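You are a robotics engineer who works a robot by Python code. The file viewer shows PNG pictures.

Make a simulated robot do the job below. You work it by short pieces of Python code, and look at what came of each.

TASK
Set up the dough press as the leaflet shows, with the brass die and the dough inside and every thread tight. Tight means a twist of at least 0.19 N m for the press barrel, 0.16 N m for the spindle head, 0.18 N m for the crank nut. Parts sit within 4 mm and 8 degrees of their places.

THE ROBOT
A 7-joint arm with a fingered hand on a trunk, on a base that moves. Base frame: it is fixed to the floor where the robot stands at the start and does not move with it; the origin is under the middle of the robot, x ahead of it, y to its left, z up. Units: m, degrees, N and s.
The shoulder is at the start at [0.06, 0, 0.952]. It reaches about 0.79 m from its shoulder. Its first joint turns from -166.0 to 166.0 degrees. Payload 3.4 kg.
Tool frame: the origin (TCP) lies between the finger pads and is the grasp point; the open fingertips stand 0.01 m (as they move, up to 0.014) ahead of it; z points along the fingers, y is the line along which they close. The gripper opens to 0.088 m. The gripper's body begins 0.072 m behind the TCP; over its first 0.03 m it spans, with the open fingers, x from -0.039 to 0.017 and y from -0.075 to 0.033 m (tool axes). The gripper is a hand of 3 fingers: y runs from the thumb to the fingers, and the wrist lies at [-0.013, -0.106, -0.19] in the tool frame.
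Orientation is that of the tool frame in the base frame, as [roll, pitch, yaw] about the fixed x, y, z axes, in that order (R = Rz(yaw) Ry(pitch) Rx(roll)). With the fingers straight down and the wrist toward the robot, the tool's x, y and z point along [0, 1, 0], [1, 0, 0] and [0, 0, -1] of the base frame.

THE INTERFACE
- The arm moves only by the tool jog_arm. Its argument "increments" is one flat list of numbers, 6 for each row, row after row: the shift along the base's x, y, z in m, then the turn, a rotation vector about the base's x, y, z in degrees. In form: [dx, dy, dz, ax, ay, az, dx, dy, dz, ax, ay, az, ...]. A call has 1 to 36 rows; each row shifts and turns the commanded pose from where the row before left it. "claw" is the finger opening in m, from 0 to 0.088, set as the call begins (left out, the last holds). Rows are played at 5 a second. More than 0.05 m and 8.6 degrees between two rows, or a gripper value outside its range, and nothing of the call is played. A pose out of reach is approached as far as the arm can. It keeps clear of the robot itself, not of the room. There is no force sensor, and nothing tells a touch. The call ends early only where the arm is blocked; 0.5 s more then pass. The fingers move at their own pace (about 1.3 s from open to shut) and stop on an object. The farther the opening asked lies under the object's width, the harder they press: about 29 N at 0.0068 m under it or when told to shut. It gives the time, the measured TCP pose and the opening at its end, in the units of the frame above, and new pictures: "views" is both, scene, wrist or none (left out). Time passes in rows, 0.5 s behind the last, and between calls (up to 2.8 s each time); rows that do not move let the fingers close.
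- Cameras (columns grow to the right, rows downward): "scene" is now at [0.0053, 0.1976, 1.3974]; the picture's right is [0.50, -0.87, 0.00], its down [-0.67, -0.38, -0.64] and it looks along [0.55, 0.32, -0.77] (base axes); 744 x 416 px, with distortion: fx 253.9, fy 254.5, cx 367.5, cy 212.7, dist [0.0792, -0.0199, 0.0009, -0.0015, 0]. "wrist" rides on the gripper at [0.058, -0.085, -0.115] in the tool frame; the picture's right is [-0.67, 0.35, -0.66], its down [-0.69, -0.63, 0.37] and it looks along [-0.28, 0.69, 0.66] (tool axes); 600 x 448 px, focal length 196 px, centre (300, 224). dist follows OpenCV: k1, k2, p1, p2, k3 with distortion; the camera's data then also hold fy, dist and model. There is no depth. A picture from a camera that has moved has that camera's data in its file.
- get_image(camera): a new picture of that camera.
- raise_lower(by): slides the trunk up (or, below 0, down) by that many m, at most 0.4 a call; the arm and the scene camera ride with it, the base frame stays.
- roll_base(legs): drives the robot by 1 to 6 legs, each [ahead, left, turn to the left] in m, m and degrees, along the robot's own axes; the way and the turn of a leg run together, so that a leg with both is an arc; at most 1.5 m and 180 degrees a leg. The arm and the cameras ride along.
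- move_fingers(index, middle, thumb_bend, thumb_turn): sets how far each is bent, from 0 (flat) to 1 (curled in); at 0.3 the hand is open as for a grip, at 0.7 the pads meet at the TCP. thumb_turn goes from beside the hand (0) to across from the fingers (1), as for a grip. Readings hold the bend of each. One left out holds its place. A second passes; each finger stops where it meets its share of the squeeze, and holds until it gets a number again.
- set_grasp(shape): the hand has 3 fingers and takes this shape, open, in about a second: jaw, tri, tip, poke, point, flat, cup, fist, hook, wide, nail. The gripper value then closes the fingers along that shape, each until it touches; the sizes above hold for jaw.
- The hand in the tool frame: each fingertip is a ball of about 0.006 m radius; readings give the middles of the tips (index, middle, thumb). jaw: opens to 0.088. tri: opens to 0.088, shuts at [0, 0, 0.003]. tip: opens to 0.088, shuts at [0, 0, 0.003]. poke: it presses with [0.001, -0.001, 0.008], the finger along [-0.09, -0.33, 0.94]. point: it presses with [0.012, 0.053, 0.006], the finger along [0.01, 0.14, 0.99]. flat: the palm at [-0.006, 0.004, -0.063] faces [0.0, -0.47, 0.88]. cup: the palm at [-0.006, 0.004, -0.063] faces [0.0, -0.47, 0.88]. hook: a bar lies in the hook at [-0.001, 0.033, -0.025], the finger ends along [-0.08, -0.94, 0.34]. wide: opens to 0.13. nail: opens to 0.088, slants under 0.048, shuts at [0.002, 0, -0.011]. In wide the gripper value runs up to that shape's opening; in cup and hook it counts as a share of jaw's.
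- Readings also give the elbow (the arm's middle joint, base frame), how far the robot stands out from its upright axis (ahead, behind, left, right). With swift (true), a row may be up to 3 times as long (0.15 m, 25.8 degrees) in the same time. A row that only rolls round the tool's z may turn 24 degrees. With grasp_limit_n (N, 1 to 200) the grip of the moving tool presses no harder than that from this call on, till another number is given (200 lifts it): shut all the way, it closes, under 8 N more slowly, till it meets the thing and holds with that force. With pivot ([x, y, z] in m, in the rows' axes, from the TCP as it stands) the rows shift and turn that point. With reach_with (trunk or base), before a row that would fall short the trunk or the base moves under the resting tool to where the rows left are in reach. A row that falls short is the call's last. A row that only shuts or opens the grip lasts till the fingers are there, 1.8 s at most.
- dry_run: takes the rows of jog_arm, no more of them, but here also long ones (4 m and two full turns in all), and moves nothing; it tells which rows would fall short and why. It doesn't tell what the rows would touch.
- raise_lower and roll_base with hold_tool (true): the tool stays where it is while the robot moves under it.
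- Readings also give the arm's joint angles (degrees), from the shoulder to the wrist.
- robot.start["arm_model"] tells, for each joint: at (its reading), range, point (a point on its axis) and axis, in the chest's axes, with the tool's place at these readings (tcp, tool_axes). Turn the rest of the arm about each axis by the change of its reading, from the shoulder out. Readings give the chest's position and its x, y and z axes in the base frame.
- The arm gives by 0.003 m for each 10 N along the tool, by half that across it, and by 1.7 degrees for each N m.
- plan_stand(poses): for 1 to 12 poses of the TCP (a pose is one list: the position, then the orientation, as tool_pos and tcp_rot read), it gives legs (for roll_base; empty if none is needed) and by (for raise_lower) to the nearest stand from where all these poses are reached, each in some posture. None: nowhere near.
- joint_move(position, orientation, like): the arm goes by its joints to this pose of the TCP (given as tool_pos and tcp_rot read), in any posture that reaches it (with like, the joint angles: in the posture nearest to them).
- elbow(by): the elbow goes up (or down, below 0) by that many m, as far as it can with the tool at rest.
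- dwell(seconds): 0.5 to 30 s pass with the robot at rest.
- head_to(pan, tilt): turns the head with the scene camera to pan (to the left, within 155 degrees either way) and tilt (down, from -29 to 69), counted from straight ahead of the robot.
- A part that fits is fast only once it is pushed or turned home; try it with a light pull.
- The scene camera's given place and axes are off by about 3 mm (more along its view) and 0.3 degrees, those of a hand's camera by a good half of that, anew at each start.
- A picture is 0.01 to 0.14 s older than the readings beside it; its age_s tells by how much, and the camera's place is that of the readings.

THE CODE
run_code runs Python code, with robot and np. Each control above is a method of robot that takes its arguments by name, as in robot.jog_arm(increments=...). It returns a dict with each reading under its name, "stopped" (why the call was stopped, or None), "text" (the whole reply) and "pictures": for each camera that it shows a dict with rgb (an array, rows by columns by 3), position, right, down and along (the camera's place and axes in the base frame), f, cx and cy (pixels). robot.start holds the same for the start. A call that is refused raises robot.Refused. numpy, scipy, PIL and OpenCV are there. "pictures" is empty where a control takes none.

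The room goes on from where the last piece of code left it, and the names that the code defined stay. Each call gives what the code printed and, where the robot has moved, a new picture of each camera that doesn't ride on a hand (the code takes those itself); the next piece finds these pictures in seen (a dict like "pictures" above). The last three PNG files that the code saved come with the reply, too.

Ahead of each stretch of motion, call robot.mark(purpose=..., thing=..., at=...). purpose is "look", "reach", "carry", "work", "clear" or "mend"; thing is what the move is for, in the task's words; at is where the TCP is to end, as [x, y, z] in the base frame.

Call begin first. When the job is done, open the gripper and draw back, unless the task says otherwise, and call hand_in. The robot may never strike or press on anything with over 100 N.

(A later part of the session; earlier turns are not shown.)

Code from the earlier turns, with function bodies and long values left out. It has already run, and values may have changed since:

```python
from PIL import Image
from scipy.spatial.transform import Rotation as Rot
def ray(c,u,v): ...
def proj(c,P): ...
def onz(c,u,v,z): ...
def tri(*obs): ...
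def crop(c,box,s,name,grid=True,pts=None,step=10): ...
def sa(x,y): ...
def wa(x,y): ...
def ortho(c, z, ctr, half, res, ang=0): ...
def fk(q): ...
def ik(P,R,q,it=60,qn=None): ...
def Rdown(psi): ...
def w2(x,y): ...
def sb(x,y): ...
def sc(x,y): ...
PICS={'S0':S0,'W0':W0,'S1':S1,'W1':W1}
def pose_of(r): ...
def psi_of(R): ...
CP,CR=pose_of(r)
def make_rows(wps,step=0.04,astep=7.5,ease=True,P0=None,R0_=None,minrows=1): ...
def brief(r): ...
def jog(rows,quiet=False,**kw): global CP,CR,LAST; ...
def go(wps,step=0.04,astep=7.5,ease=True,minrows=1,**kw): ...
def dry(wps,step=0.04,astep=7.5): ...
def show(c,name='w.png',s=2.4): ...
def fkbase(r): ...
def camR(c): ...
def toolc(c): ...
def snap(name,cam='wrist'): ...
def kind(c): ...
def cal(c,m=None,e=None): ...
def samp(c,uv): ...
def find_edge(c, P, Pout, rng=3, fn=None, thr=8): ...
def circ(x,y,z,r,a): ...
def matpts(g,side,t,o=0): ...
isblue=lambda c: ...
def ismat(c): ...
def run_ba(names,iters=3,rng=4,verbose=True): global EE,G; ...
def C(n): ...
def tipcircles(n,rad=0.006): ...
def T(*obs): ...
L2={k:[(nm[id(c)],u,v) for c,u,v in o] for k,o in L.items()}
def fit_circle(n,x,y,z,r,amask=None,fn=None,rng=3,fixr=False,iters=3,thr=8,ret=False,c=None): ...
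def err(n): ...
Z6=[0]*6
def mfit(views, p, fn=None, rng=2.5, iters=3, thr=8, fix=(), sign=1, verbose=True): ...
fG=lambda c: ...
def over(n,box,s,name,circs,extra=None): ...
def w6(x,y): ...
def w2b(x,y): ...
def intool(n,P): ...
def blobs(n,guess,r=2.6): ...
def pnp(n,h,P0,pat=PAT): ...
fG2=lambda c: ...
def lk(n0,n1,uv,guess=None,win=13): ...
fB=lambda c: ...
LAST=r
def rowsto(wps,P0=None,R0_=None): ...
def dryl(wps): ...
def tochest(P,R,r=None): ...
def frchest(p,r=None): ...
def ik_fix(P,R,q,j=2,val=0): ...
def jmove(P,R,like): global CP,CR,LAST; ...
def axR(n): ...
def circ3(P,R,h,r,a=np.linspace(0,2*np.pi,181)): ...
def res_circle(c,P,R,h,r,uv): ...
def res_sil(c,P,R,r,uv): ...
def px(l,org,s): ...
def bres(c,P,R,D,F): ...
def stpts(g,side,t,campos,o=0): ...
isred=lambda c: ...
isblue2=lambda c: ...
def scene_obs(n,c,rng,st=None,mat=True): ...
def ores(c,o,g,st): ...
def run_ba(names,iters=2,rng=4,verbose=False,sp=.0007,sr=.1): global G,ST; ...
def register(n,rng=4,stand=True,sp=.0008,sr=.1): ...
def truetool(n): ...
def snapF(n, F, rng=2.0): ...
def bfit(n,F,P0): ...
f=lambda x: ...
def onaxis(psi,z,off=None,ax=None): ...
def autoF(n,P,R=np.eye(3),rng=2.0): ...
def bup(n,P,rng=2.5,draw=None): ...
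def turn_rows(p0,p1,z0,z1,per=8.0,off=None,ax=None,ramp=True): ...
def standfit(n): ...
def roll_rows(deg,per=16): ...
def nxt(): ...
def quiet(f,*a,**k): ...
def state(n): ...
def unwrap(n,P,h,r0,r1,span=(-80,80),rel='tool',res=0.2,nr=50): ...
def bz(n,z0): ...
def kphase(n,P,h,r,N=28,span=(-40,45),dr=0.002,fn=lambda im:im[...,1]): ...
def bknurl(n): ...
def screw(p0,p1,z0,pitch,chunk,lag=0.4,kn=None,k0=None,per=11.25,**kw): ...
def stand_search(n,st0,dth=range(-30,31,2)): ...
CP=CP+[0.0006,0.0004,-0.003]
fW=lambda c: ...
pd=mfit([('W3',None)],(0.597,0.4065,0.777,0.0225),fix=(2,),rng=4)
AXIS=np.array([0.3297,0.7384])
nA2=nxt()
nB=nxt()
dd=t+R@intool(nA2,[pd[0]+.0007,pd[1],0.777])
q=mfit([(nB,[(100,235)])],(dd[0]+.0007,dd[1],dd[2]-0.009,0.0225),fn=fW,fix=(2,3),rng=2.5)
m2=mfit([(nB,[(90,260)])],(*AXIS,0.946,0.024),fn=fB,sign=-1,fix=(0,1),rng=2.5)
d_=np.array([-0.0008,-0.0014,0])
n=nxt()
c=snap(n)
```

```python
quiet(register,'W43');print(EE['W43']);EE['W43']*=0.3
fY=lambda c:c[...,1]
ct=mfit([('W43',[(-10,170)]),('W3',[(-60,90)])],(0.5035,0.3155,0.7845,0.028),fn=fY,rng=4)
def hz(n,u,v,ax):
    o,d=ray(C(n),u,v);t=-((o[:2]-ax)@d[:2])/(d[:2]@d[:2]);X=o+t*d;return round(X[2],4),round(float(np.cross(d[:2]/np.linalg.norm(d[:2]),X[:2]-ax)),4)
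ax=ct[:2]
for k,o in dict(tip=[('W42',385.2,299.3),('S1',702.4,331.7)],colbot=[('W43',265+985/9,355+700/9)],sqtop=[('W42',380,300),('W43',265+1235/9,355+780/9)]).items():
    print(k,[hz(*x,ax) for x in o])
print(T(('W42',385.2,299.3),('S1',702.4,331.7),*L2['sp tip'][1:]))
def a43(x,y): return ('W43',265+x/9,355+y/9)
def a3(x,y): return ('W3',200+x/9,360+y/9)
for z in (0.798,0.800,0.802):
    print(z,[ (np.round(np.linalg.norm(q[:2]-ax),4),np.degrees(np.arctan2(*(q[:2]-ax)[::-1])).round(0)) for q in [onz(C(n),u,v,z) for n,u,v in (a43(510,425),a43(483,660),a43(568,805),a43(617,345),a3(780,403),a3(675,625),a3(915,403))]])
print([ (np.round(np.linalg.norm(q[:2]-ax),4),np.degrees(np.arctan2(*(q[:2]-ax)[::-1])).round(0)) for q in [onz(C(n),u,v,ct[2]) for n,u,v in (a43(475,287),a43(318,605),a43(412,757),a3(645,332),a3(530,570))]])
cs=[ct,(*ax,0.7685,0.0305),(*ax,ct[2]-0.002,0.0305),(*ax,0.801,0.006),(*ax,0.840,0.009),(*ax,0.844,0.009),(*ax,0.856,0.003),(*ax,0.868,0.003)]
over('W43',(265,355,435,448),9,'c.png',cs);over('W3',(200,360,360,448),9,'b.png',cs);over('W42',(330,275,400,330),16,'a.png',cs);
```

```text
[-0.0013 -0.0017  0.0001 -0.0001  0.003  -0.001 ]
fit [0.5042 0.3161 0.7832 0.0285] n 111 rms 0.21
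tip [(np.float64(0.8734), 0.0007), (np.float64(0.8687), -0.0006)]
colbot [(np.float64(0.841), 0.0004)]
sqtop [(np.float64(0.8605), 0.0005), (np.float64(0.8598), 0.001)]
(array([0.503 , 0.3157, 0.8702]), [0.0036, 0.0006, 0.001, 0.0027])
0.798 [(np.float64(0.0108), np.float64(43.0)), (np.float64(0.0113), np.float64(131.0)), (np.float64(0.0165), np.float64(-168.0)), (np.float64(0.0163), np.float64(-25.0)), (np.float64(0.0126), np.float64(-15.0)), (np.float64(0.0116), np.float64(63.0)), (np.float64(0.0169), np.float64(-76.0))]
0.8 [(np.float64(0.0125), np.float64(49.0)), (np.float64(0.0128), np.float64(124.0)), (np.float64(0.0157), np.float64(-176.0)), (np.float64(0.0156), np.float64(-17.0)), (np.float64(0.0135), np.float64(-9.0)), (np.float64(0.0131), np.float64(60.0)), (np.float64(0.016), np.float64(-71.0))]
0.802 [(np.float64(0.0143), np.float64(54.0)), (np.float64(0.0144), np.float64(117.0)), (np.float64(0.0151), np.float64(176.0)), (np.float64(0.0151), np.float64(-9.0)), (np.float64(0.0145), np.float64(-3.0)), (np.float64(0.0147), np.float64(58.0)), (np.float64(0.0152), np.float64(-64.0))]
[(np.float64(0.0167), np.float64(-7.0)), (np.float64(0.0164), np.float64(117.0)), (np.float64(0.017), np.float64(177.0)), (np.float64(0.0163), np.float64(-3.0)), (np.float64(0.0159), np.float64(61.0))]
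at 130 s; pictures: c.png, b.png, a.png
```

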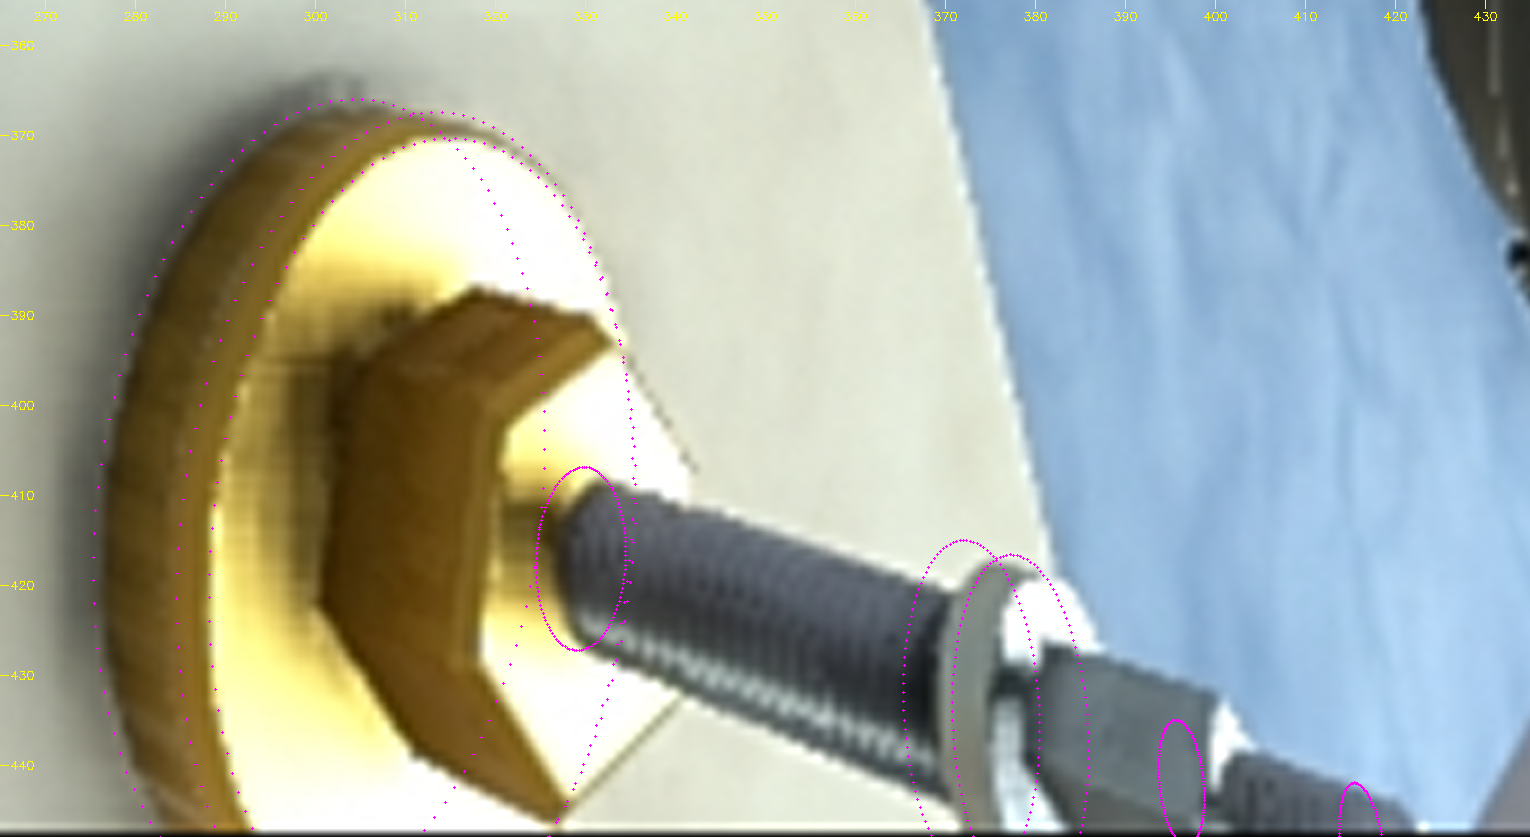

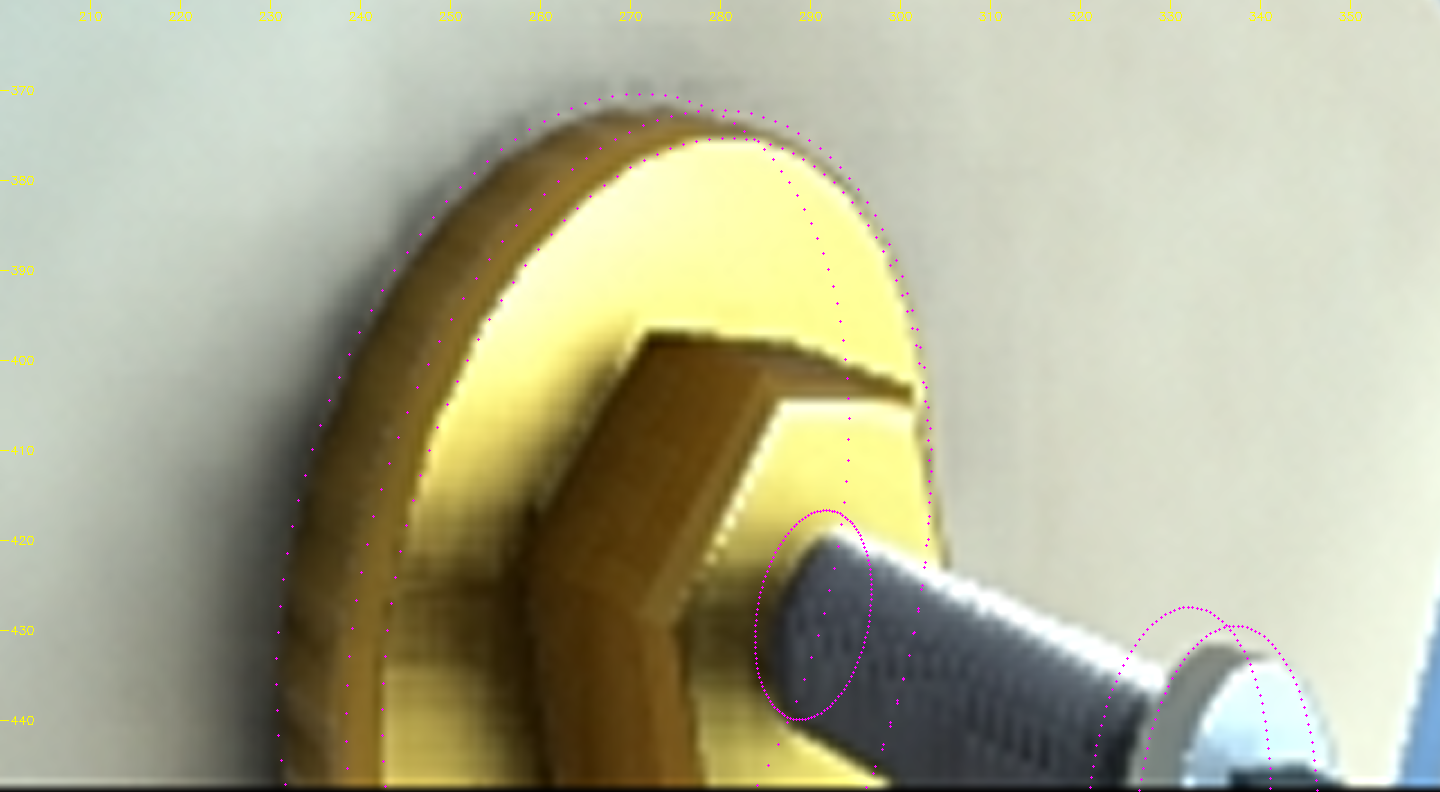

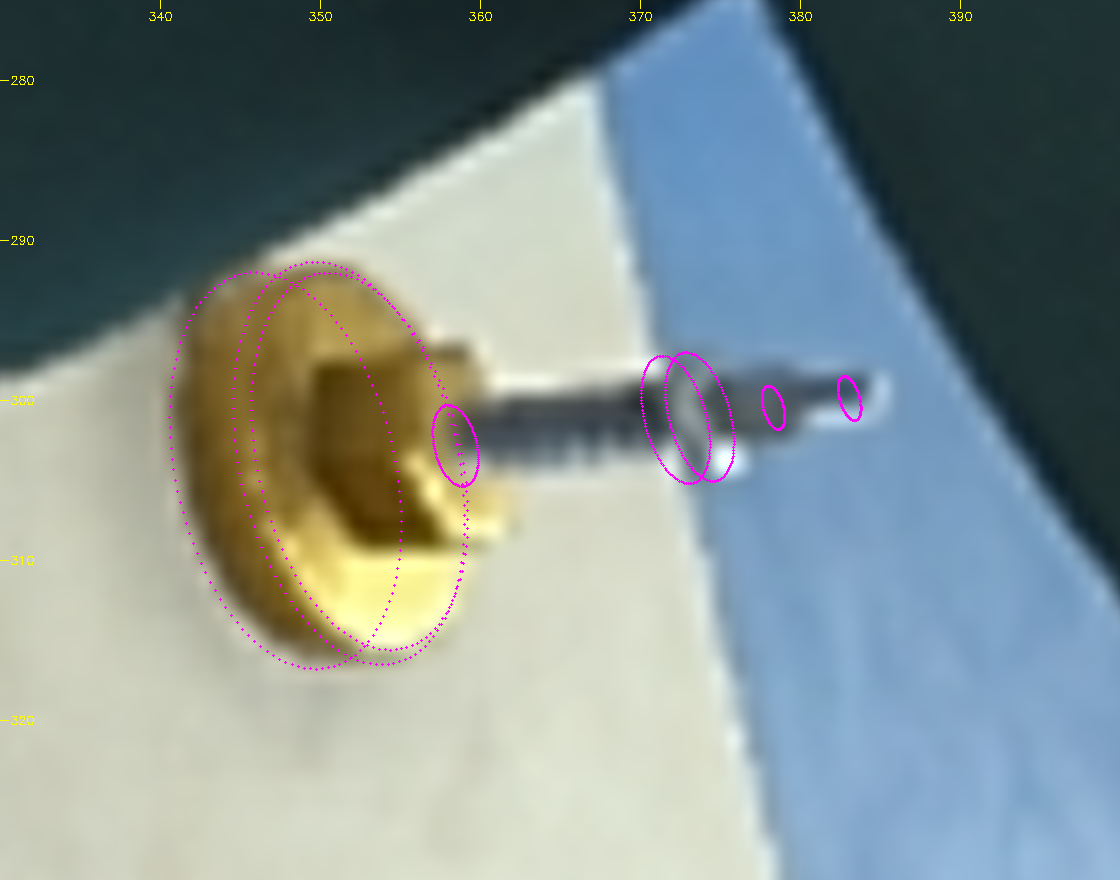

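```python
BETA=22
def Rtilt(psi,b=None):
    return Rdown(psi)@Rot.from_euler('y',BETA if b is None else b,degrees=True).as_matrix()
print(Rtilt(0).T@[0,0,1])
GP=np.array([-0.0015,-0.0005,0.003])   # grip point in the tool frame
def onaxis(psi,z,off=None,ax=None):
    off=OFF if off is None else off;ax=AXIS if ax is None else ax
    R=Rtilt(psi);return np.r_[ax,z]-R@off,R
OFF=GP;HD=np.array([0.5042,0.3161])
for top in (130,145,160):
    wp=[onaxis(27,0.90,ax=HD),onaxis(27,0.7945,ax=HD),onaxis(35,0.95,ax=HD),onaxis(top,1.0),onaxis(top,0.97)]
    ps=list(range(top-15,-170,-15));wp+=[onaxis(p_,0.97) for p_ in ps]
    print(top,list(zip(range(6,40),ps))[-8:]);dryl(wp)
```

```text
[ 0.3746  0.     -0.9272]
130 [(17, -50), (18, -65), (19, -80), (20, -95), (21, -110), (22, -125), (23, -140), (24, -155)]
would fall short: row 23, 24 (row 23: joint 6, 7 at its end (1 is at the shoulder); short by 0.001 m and 11.0 degrees; no clear posture reaches the last pose from here; it does with the base 0.1 m ahead and 0.0 to the left; it does with the tool turned by [6.0, -13.0, 6.0] degrees about the base axes; with reach_with the robot looks for a place from which the rows are in reach)
145 [(18, -50), (19, -65), (20, -80), (21, -95), (22, -110), (23, -125), (24, -140), (25, -155)]
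would fall short: row 24, 25 (row 24: joint 6, 7 at its end (1 is at the shoulder); short by 0.001 m and 12.0 degrees; no clear posture reaches the last pose from here; it does with the base 0.1 m ahead and 0.0 to the left; it does with the tool turned by [6.0, -13.0, 6.0] degrees about the base axes; with reach_with the robot looks for a place from which the rows are in reach)
160 [(19, -50), (20, -65), (21, -80), (22, -95), (23, -110), (24, -125), (25, -140), (26, -155)]
would fall short: row 25, 26 (row 25: joint 6, 7 at its end (1 is at the shoulder); short by 0.001 m and 11.0 degrees; no clear posture reaches the last pose from here; it does with the base 0.1 m ahead and 0.0 to the left; it does with the tool turned by [6.0, -13.0, 6.0] degrees about the base axes; with reach_with the robot looks for a place from which the rows are in reach)
at 130 s; pictures: scene
```

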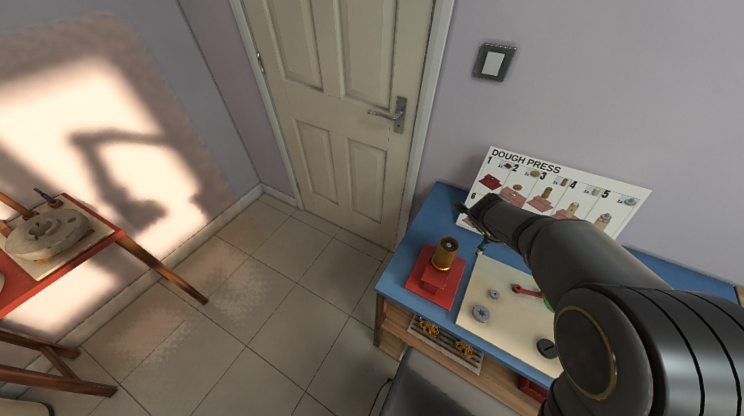

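```python
Pp,Rp=onaxis(27,0.875,ax=HD)
go([([0.46,0.45,0.97],Rtilt(10,12)),(Pp+[-0.004,0.02,0.05],Rtilt(25,20)),(Pp+[0,0,0.025],Rp),(Pp,Rp)],step=0.035,claw=0.056)
n=nxt();c=snap(n);register(n)
def headc(ax,z0): return [(*ax,z0+0.0147,0.0285),(*ax,z0,0.030),(*ax,z0+0.034,0.0145),(*ax,z0+0.078,0.0085),(*ax,z0+0.1035,0.003)]
over(n,(200,190,360,340),8,'a.png',headc(HD,0.7685));
```

```text
t 133.9 pos [0.5028 0.3169 0.879 ] psi 27.0 rot [-180.0, -22.1, 117.0] w 0.0571 stop None 
   err mm [-1.7  0.3  0.7] rot err [ 0.09  0.05 -0.  ] q [62.1, 49.7, 15.8, 87.4, 43.1, 46.9, -79.8] 
   tips [[0.0047, 0.0339, 0.0038], [-0.0093, 0.0339, 0.0045], [0.0005, -0.0339, 0.0035]] bend [0.45, 0.45, 0.44, 0.99]
W49 rest pose [0.5036 0.3176 0.8796] psi 27.01 err mm [-1.   1.1  1.3] rot err [-0.05  0.09  0.01]
reg W49 [1.14 1.1  1.49] [ 0.01 -0.1   0.05] [(0, 50, 0.01, 0.11), (5, 27, -0.24, 0.46), (1, 30, -0.02, 0.08), (2, 29, -0.3, 0.11), (3, 31, -0.07, 0.22), (8, 20, -0.81, 0.11), (4, 38, 0.1, 0.48)]
at 134 s; pictures: scene, a.png
```

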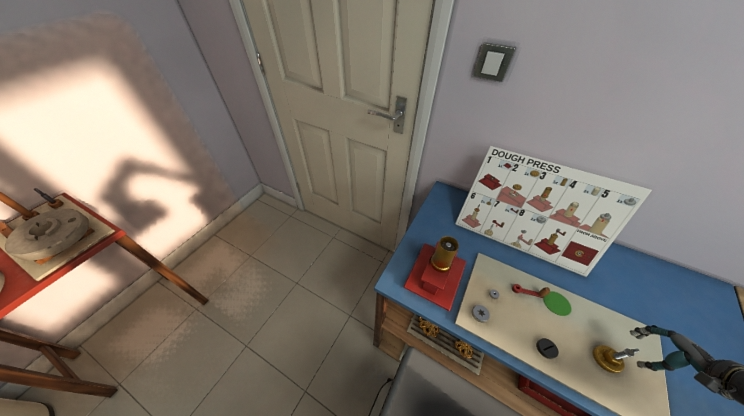

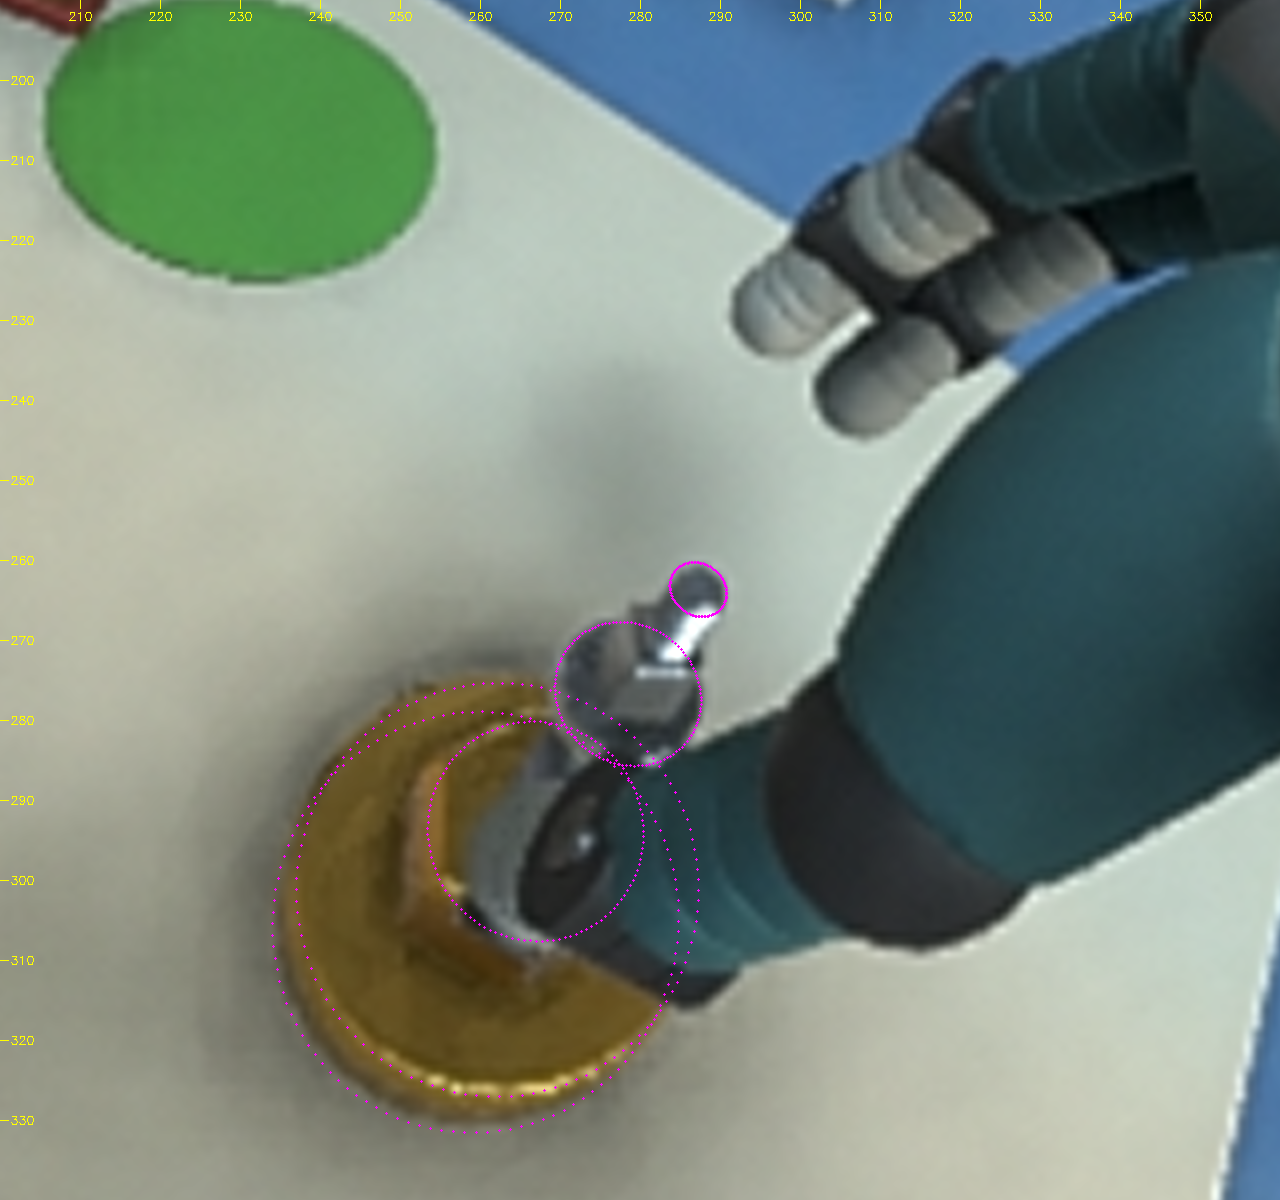

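```python
def truepose(n):
    c=PICS[n];P,R=toolc(c);Rc=camR(c);e=EE.get(n,np.zeros(6))
    dR=Rc@Rot.from_rotvec(e[3:]).as_matrix()@Rc.T;pc=c['position']+Rc@e[:3]
    return pc+dR@(P-c['position']),dR@R
e=(truepose(n)[0]-CP+pose_of(LAST)[0]-CP)/2;print(truepose(n)[0]-CP,e)
Pg,Rg=onaxis(27,0.7948,ax=HD)
go([(Pg-e+[0,0,0.03],Rg),(Pg-e,Rg)],step=0.014,claw=0.05)
nA=nxt();c=snap(nA);register(nA);print(truepose(nA)[0]-Pg)
over(nA,(215,150,400,320),7,'a.png',headc(HD,0.7685));
crop(seen['scene'],(580,310,700,390),10,'b.png');
```

```text
[ 0.0002  0.0002 -0.0001] [-0.0008  0.0003  0.0003]
t 135.9 pos [0.5038 0.3186 0.7966] psi 27.0 rot [179.9, -22.2, 117.0] w 0.051 stop None 
   err mm [-1.5  2.3 -1.3] rot err [ 0.22  0.01 -0.04] q [62.5, 62.9, 16.6, 82.0, 44.0, 41.6, -86.6] 
   tips [[0.0046, 0.0313, 0.0041], [-0.0086, 0.0312, 0.0042], [0.0, -0.0318, 0.0037]] bend [0.47, 0.47, 0.46, 1.0]
W50 rest pose [0.5034 0.3184 0.7975] psi 26.92 err mm [-1.9  2.1 -0.4] rot err [-0.06  0.09 -0.08]
reg W50 [1.06 1.02 0.75] [ 0.21 -0.21 -0.06] [(0, 49, 0.14, 0.08), (5, 27, -0.37, 0.5), (1, 14, -0.01, 0.24), (2, 13, -0.2, 0.16), (3, 16, -0.16, 0.16), (8, 9, -1.77, 0.18), (4, 38, -0.11, 0.55)]
[-0.0004  0.0014 -0.0013]
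at 136 s; pictures: scene, a.png, b.png
```

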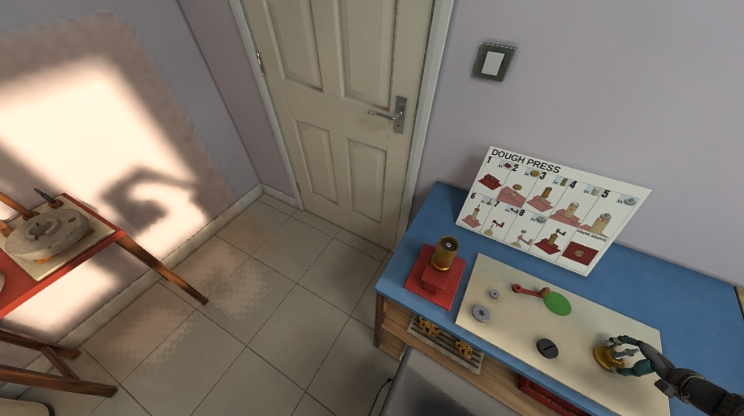

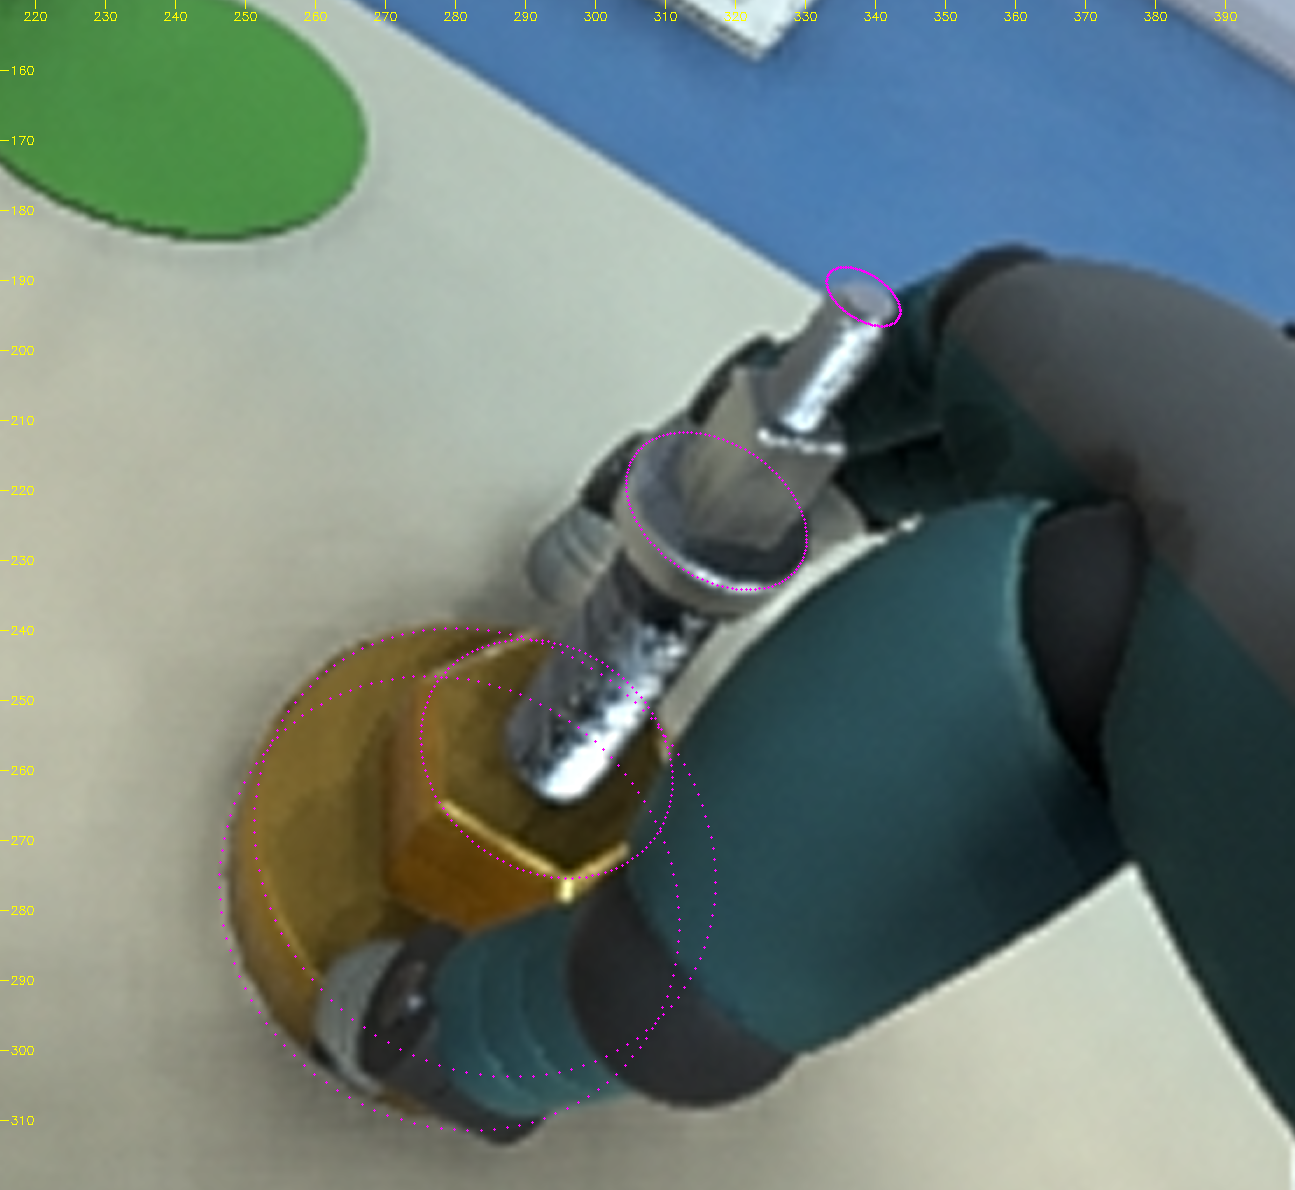

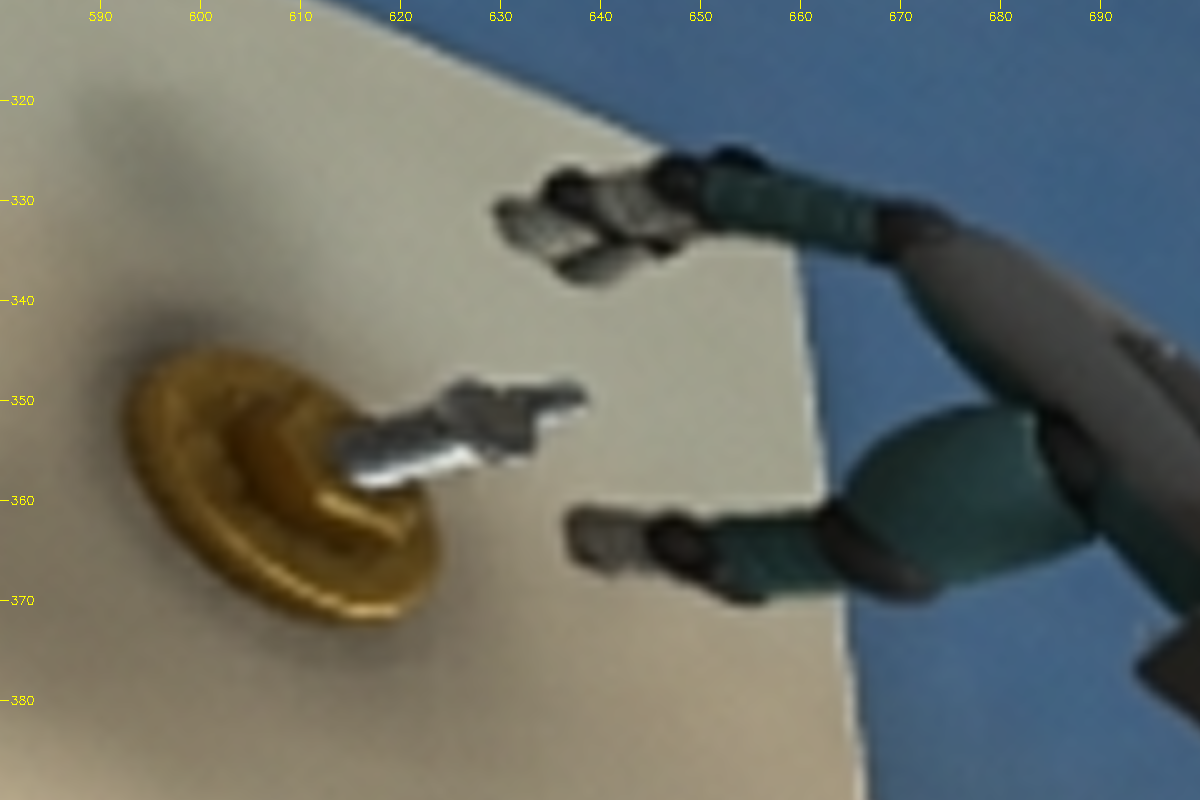

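```python
def p50(x,y): return (215+x/7,150+y/7)
for nm_,z,l in (('hex',0.8025,[(438,678),(443,803),(568,873)]),('sq',0.860,[(742,370),(762,433),(843,447)]),('sqb',0.8465,[(684,480),(692,532),(770,547)])):
    Q=np.array([onz(C(nA),*p50(*q),z) for q in l]);d_=np.diff(Q,axis=0);print(nm_,((Q[:,:2]-HD)*1e3).round(1).tolist(),'side',np.linalg.norm(d_,axis=1).round(4),'dir',np.degrees(np.arctan2(d_[:,1],d_[:,0])).round(1))
jog(Z6,claw=0.0,grasp_limit_n=200)
nA2=nxt();c=snap(nA2);register(nA2)
a=over(nA,(235,175,365,320),7,None,headc(HD,0.7685));b=over(nA2,(235,175,365,320),7,None,headc(HD,0.7685));Image.fromarray(np.hstack([a,b])).save('d.png')
```

```text
hex [[-5.6, 13.5], [-14.1, 1.2], [-7.3, -11.9]] side [0.015  0.0148] dir [-124.7  -62.5]
sq [[-1.3, 4.4], [-4.6, -1.3], [1.3, -5.3]] side [0.0066 0.0072] dir [-120.5  -34.1]
sqb [[-0.8, 3.7], [-4.2, -0.9], [1.6, -5.4]] side [0.0057 0.0073] dir [-126.2  -37.5]
t 137.9 pos [0.5039 0.3186 0.7978] psi 27.2 rot [179.9, -22.1, 117.2] w 0.0266 stop None 
   err mm [-1.4  2.3 -0.1] rot err [ 0.13 -0.04  0.16] q [62.7, 62.8, 16.8, 82.1, 44.1, 41.5, -86.9] 
   tips [[0.0036, 0.0159, 0.0029], [-0.0111, 0.0277, 0.0033], [-0.0008, -0.0191, 0.0016]] bend [0.61, 0.5, 0.6, 1.0]
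W51 rest pose [0.5036 0.3187 0.798 ] psi 27.13 err mm [-1.7  2.5  0.1] rot err [-0.07 -0.1   0.13]
reg W51 [0.65 1.33 0.75] [ 0.19 -0.18  0.05] [(0, 49, 0.16, 0.09), (5, 27, -0.37, 0.52), (1, 14, 0.01, 0.29), (2, 14, -0.34, 0.15), (3, 16, -0.21, 0.24), (8, 11, -1.7, 0.19), (4, 38, -0.09, 0.57)]
at 138 s; pictures: scene, d.png
```

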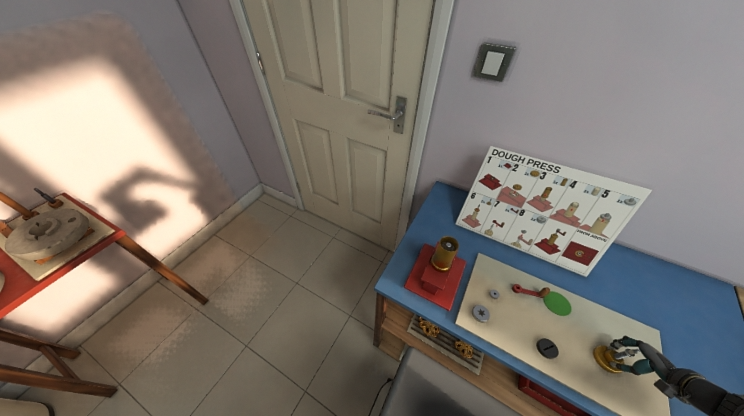

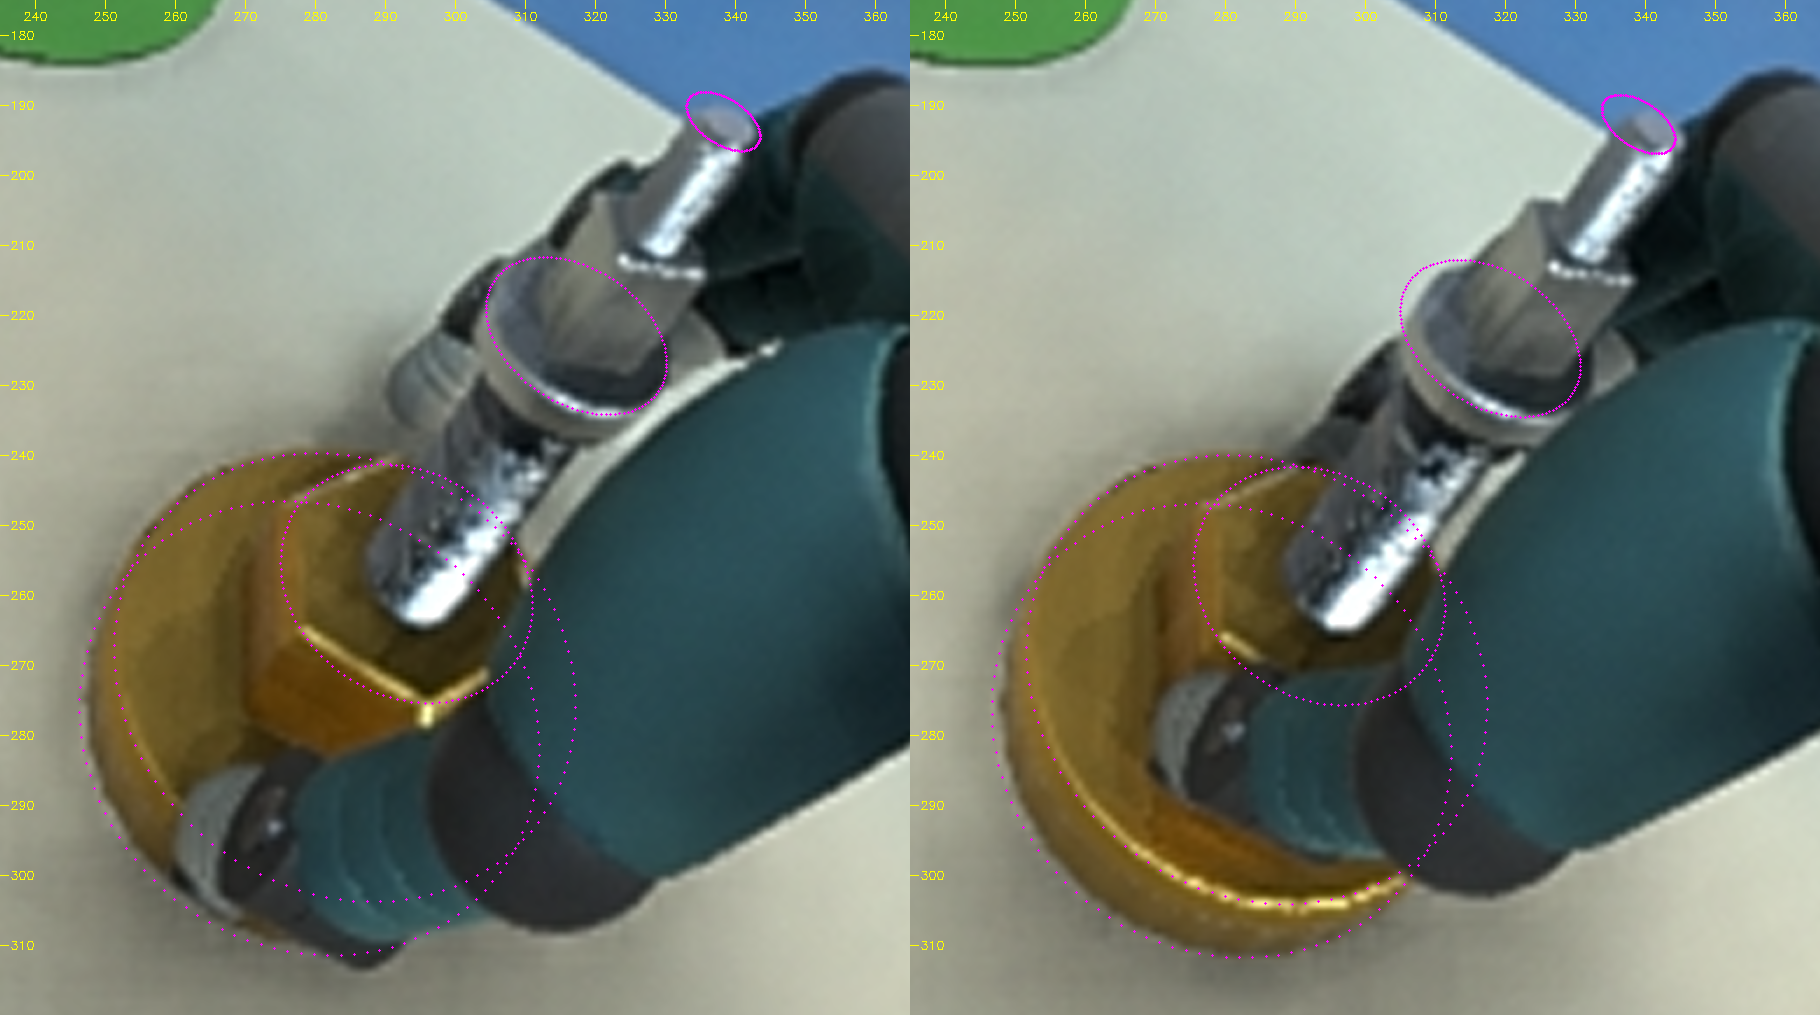

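```python
robot.mark(purpose='mend',thing='spindle head',at=(CP+[0,0,0.003]).tolist())
jog([[0.0003,-0.0006,0.0015,0,0,0],[0.0002,-0.0004,0.0015,0,0,0]],claw=0.042,quiet=True)
jog(Z6,claw=0.0)
nA3=nxt();c=snap(nA3);register(nA3)
over(nA3,(235,175,365,320),8,'a.png',headc(HD,0.7685));
```

```text
t 140.4 pos [0.5041 0.3155 0.7996] psi 27.0 rot [179.9, -22.1, 117.0] w 0.0286 stop None 
   err mm [-1.7  0.2 -1.3] rot err [ 0.13 -0.04 -0.04] q [62.5, 62.6, 16.5, 81.8, 43.8, 41.9, -86.2] 
   tips [[0.005, 0.017, 0.0024], [-0.0095, 0.0174, 0.0034], [0.0005, -0.0222, 0.0023]] bend [0.6, 0.6, 0.54, 1.0]
W52 rest pose [0.5039 0.317  0.8   ] psi 26.96 err mm [-1.9  1.7 -0.9] rot err [-0.08  0.08 -0.04]
reg W52 [1.56 0.75 1.43] [ 0.17 -0.2  -0.04] [(0, 48, 0.17, 0.09), (5, 27, -0.39, 0.51), (1, 14, -0.01, 0.28), (2, 14, -0.4, 0.15), (3, 17, -0.17, 0.2), (8, 12, -1.67, 0.28), (4, 38, -0.07, 0.58)]
at 140 s; pictures: scene, a.png
```

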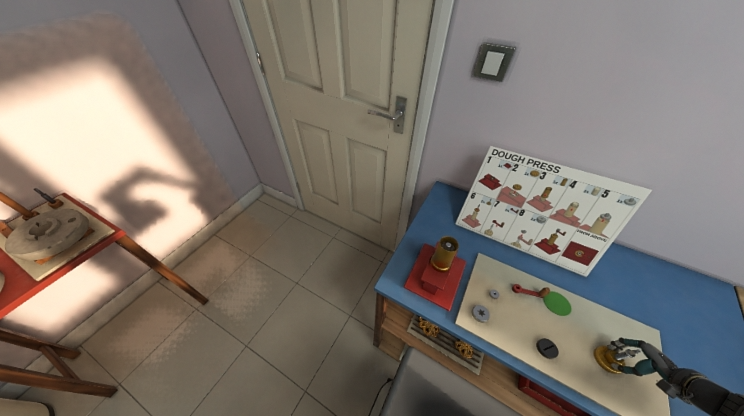

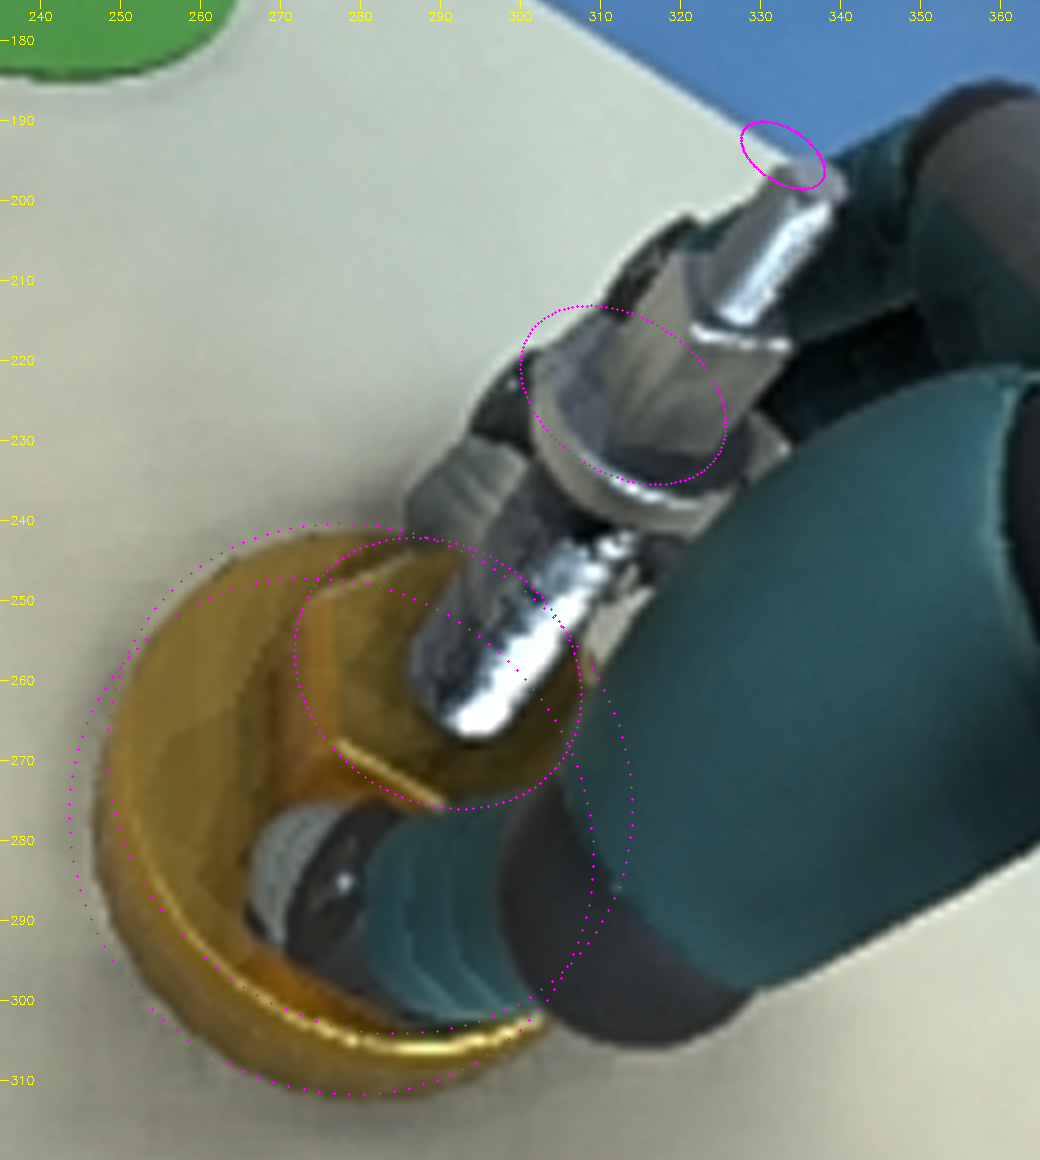

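```python
robot.mark(purpose='carry',thing='spindle head',at=[0.3297,0.7384,0.975])
go([(CP+[0,0,0.04],CR)],step=0.014)
nB=nxt();c=snap(nB);register(nB)
a=crop(PICS[nA3],(235,175,365,320),7,None);b=crop(c,(235,175,365,320),7,None);Image.fromarray(np.hstack([a,b])).save('d.png')
```

```text
t 141.8 pos [0.5049 0.3167 0.8385] psi 26.9 rot [-180.0, -22.2, 116.9] w 0.02 stop None 
   err mm [-0.9  1.4 -2.4] rot err [ 0.18  0.09 -0.1 ] q [62.5, 56.2, 16.3, 84.6, 43.2, 44.3, -82.8] 
   tips [[0.0034, 0.0117, 0.0022], [-0.0104, 0.0173, 0.003], [-0.0011, -0.018, 0.0021]] bend [0.67, 0.6, 0.6, 1.0]
W53 rest pose [0.5056 0.3163 0.8401] psi 27.01 err mm [-0.2  1.  -0.8] rot err [-0.08  0.17  0.01]
reg W53 [0.8  1.55 1.23] [ 0.06 -0.11  0.06] [(0, 49, 0.1, 0.12), (5, 27, -0.32, 0.47), (1, 22, -0.01, 0.14), (2, 22, -0.36, 0.1), (3, 28, -0.11, 0.25), (8, 16, -1.1, 0.17), (4, 38, 0.03, 0.53)]
at 142 s; pictures: scene, d.png
```

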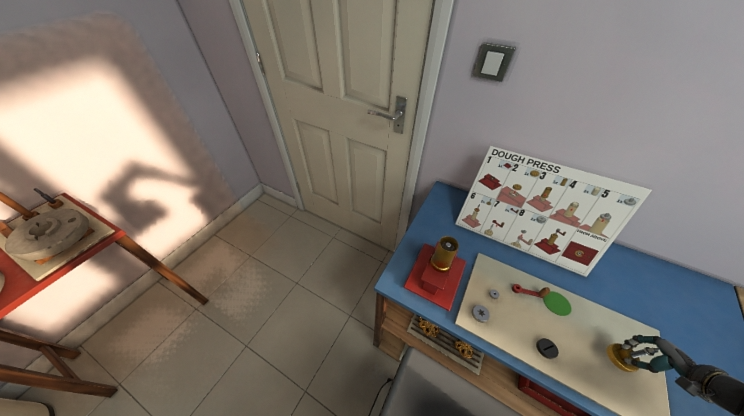

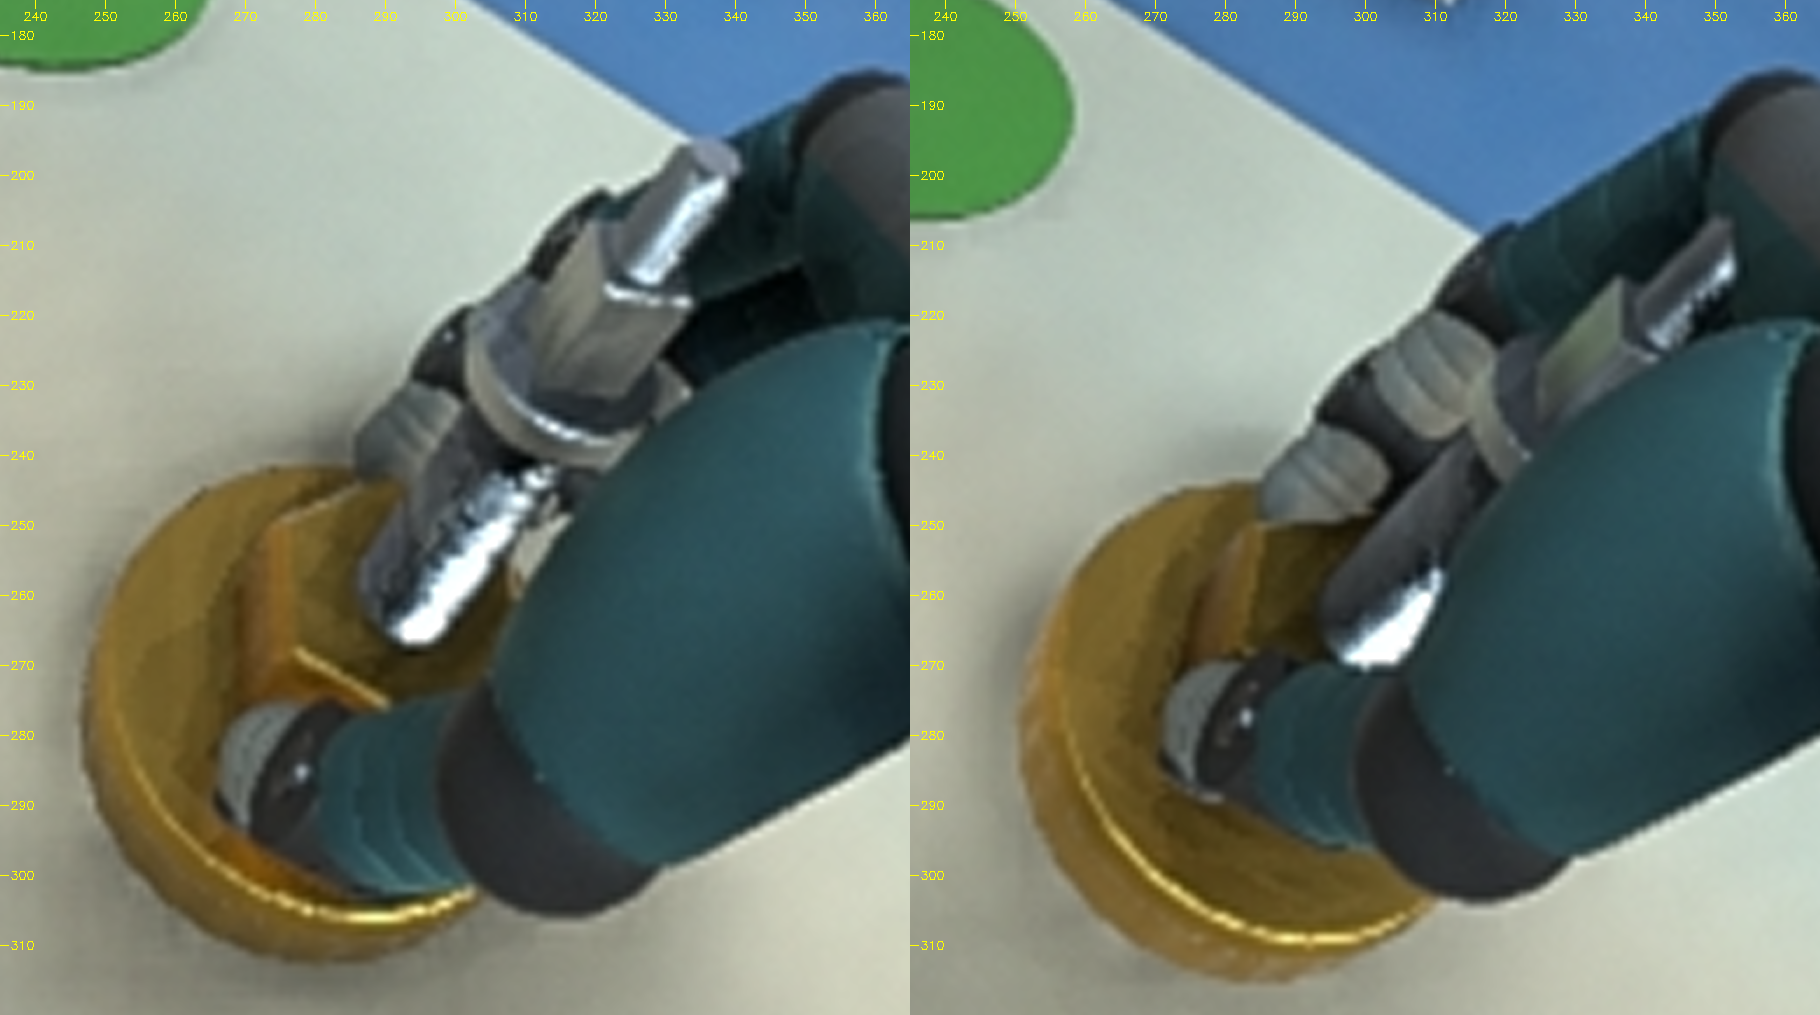

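```python
crop(PICS['W53'],(240,195,360,322),11,'a.png');crop(PICS['W52'],(240,185,360,322),10,'b.png');PICS['S9']=seen['scene'];crop(PICS['S9'],(590,315,700,390),12,'c.png');
```

```text
at 142 s; pictures: a.png, b.png, c.png
```

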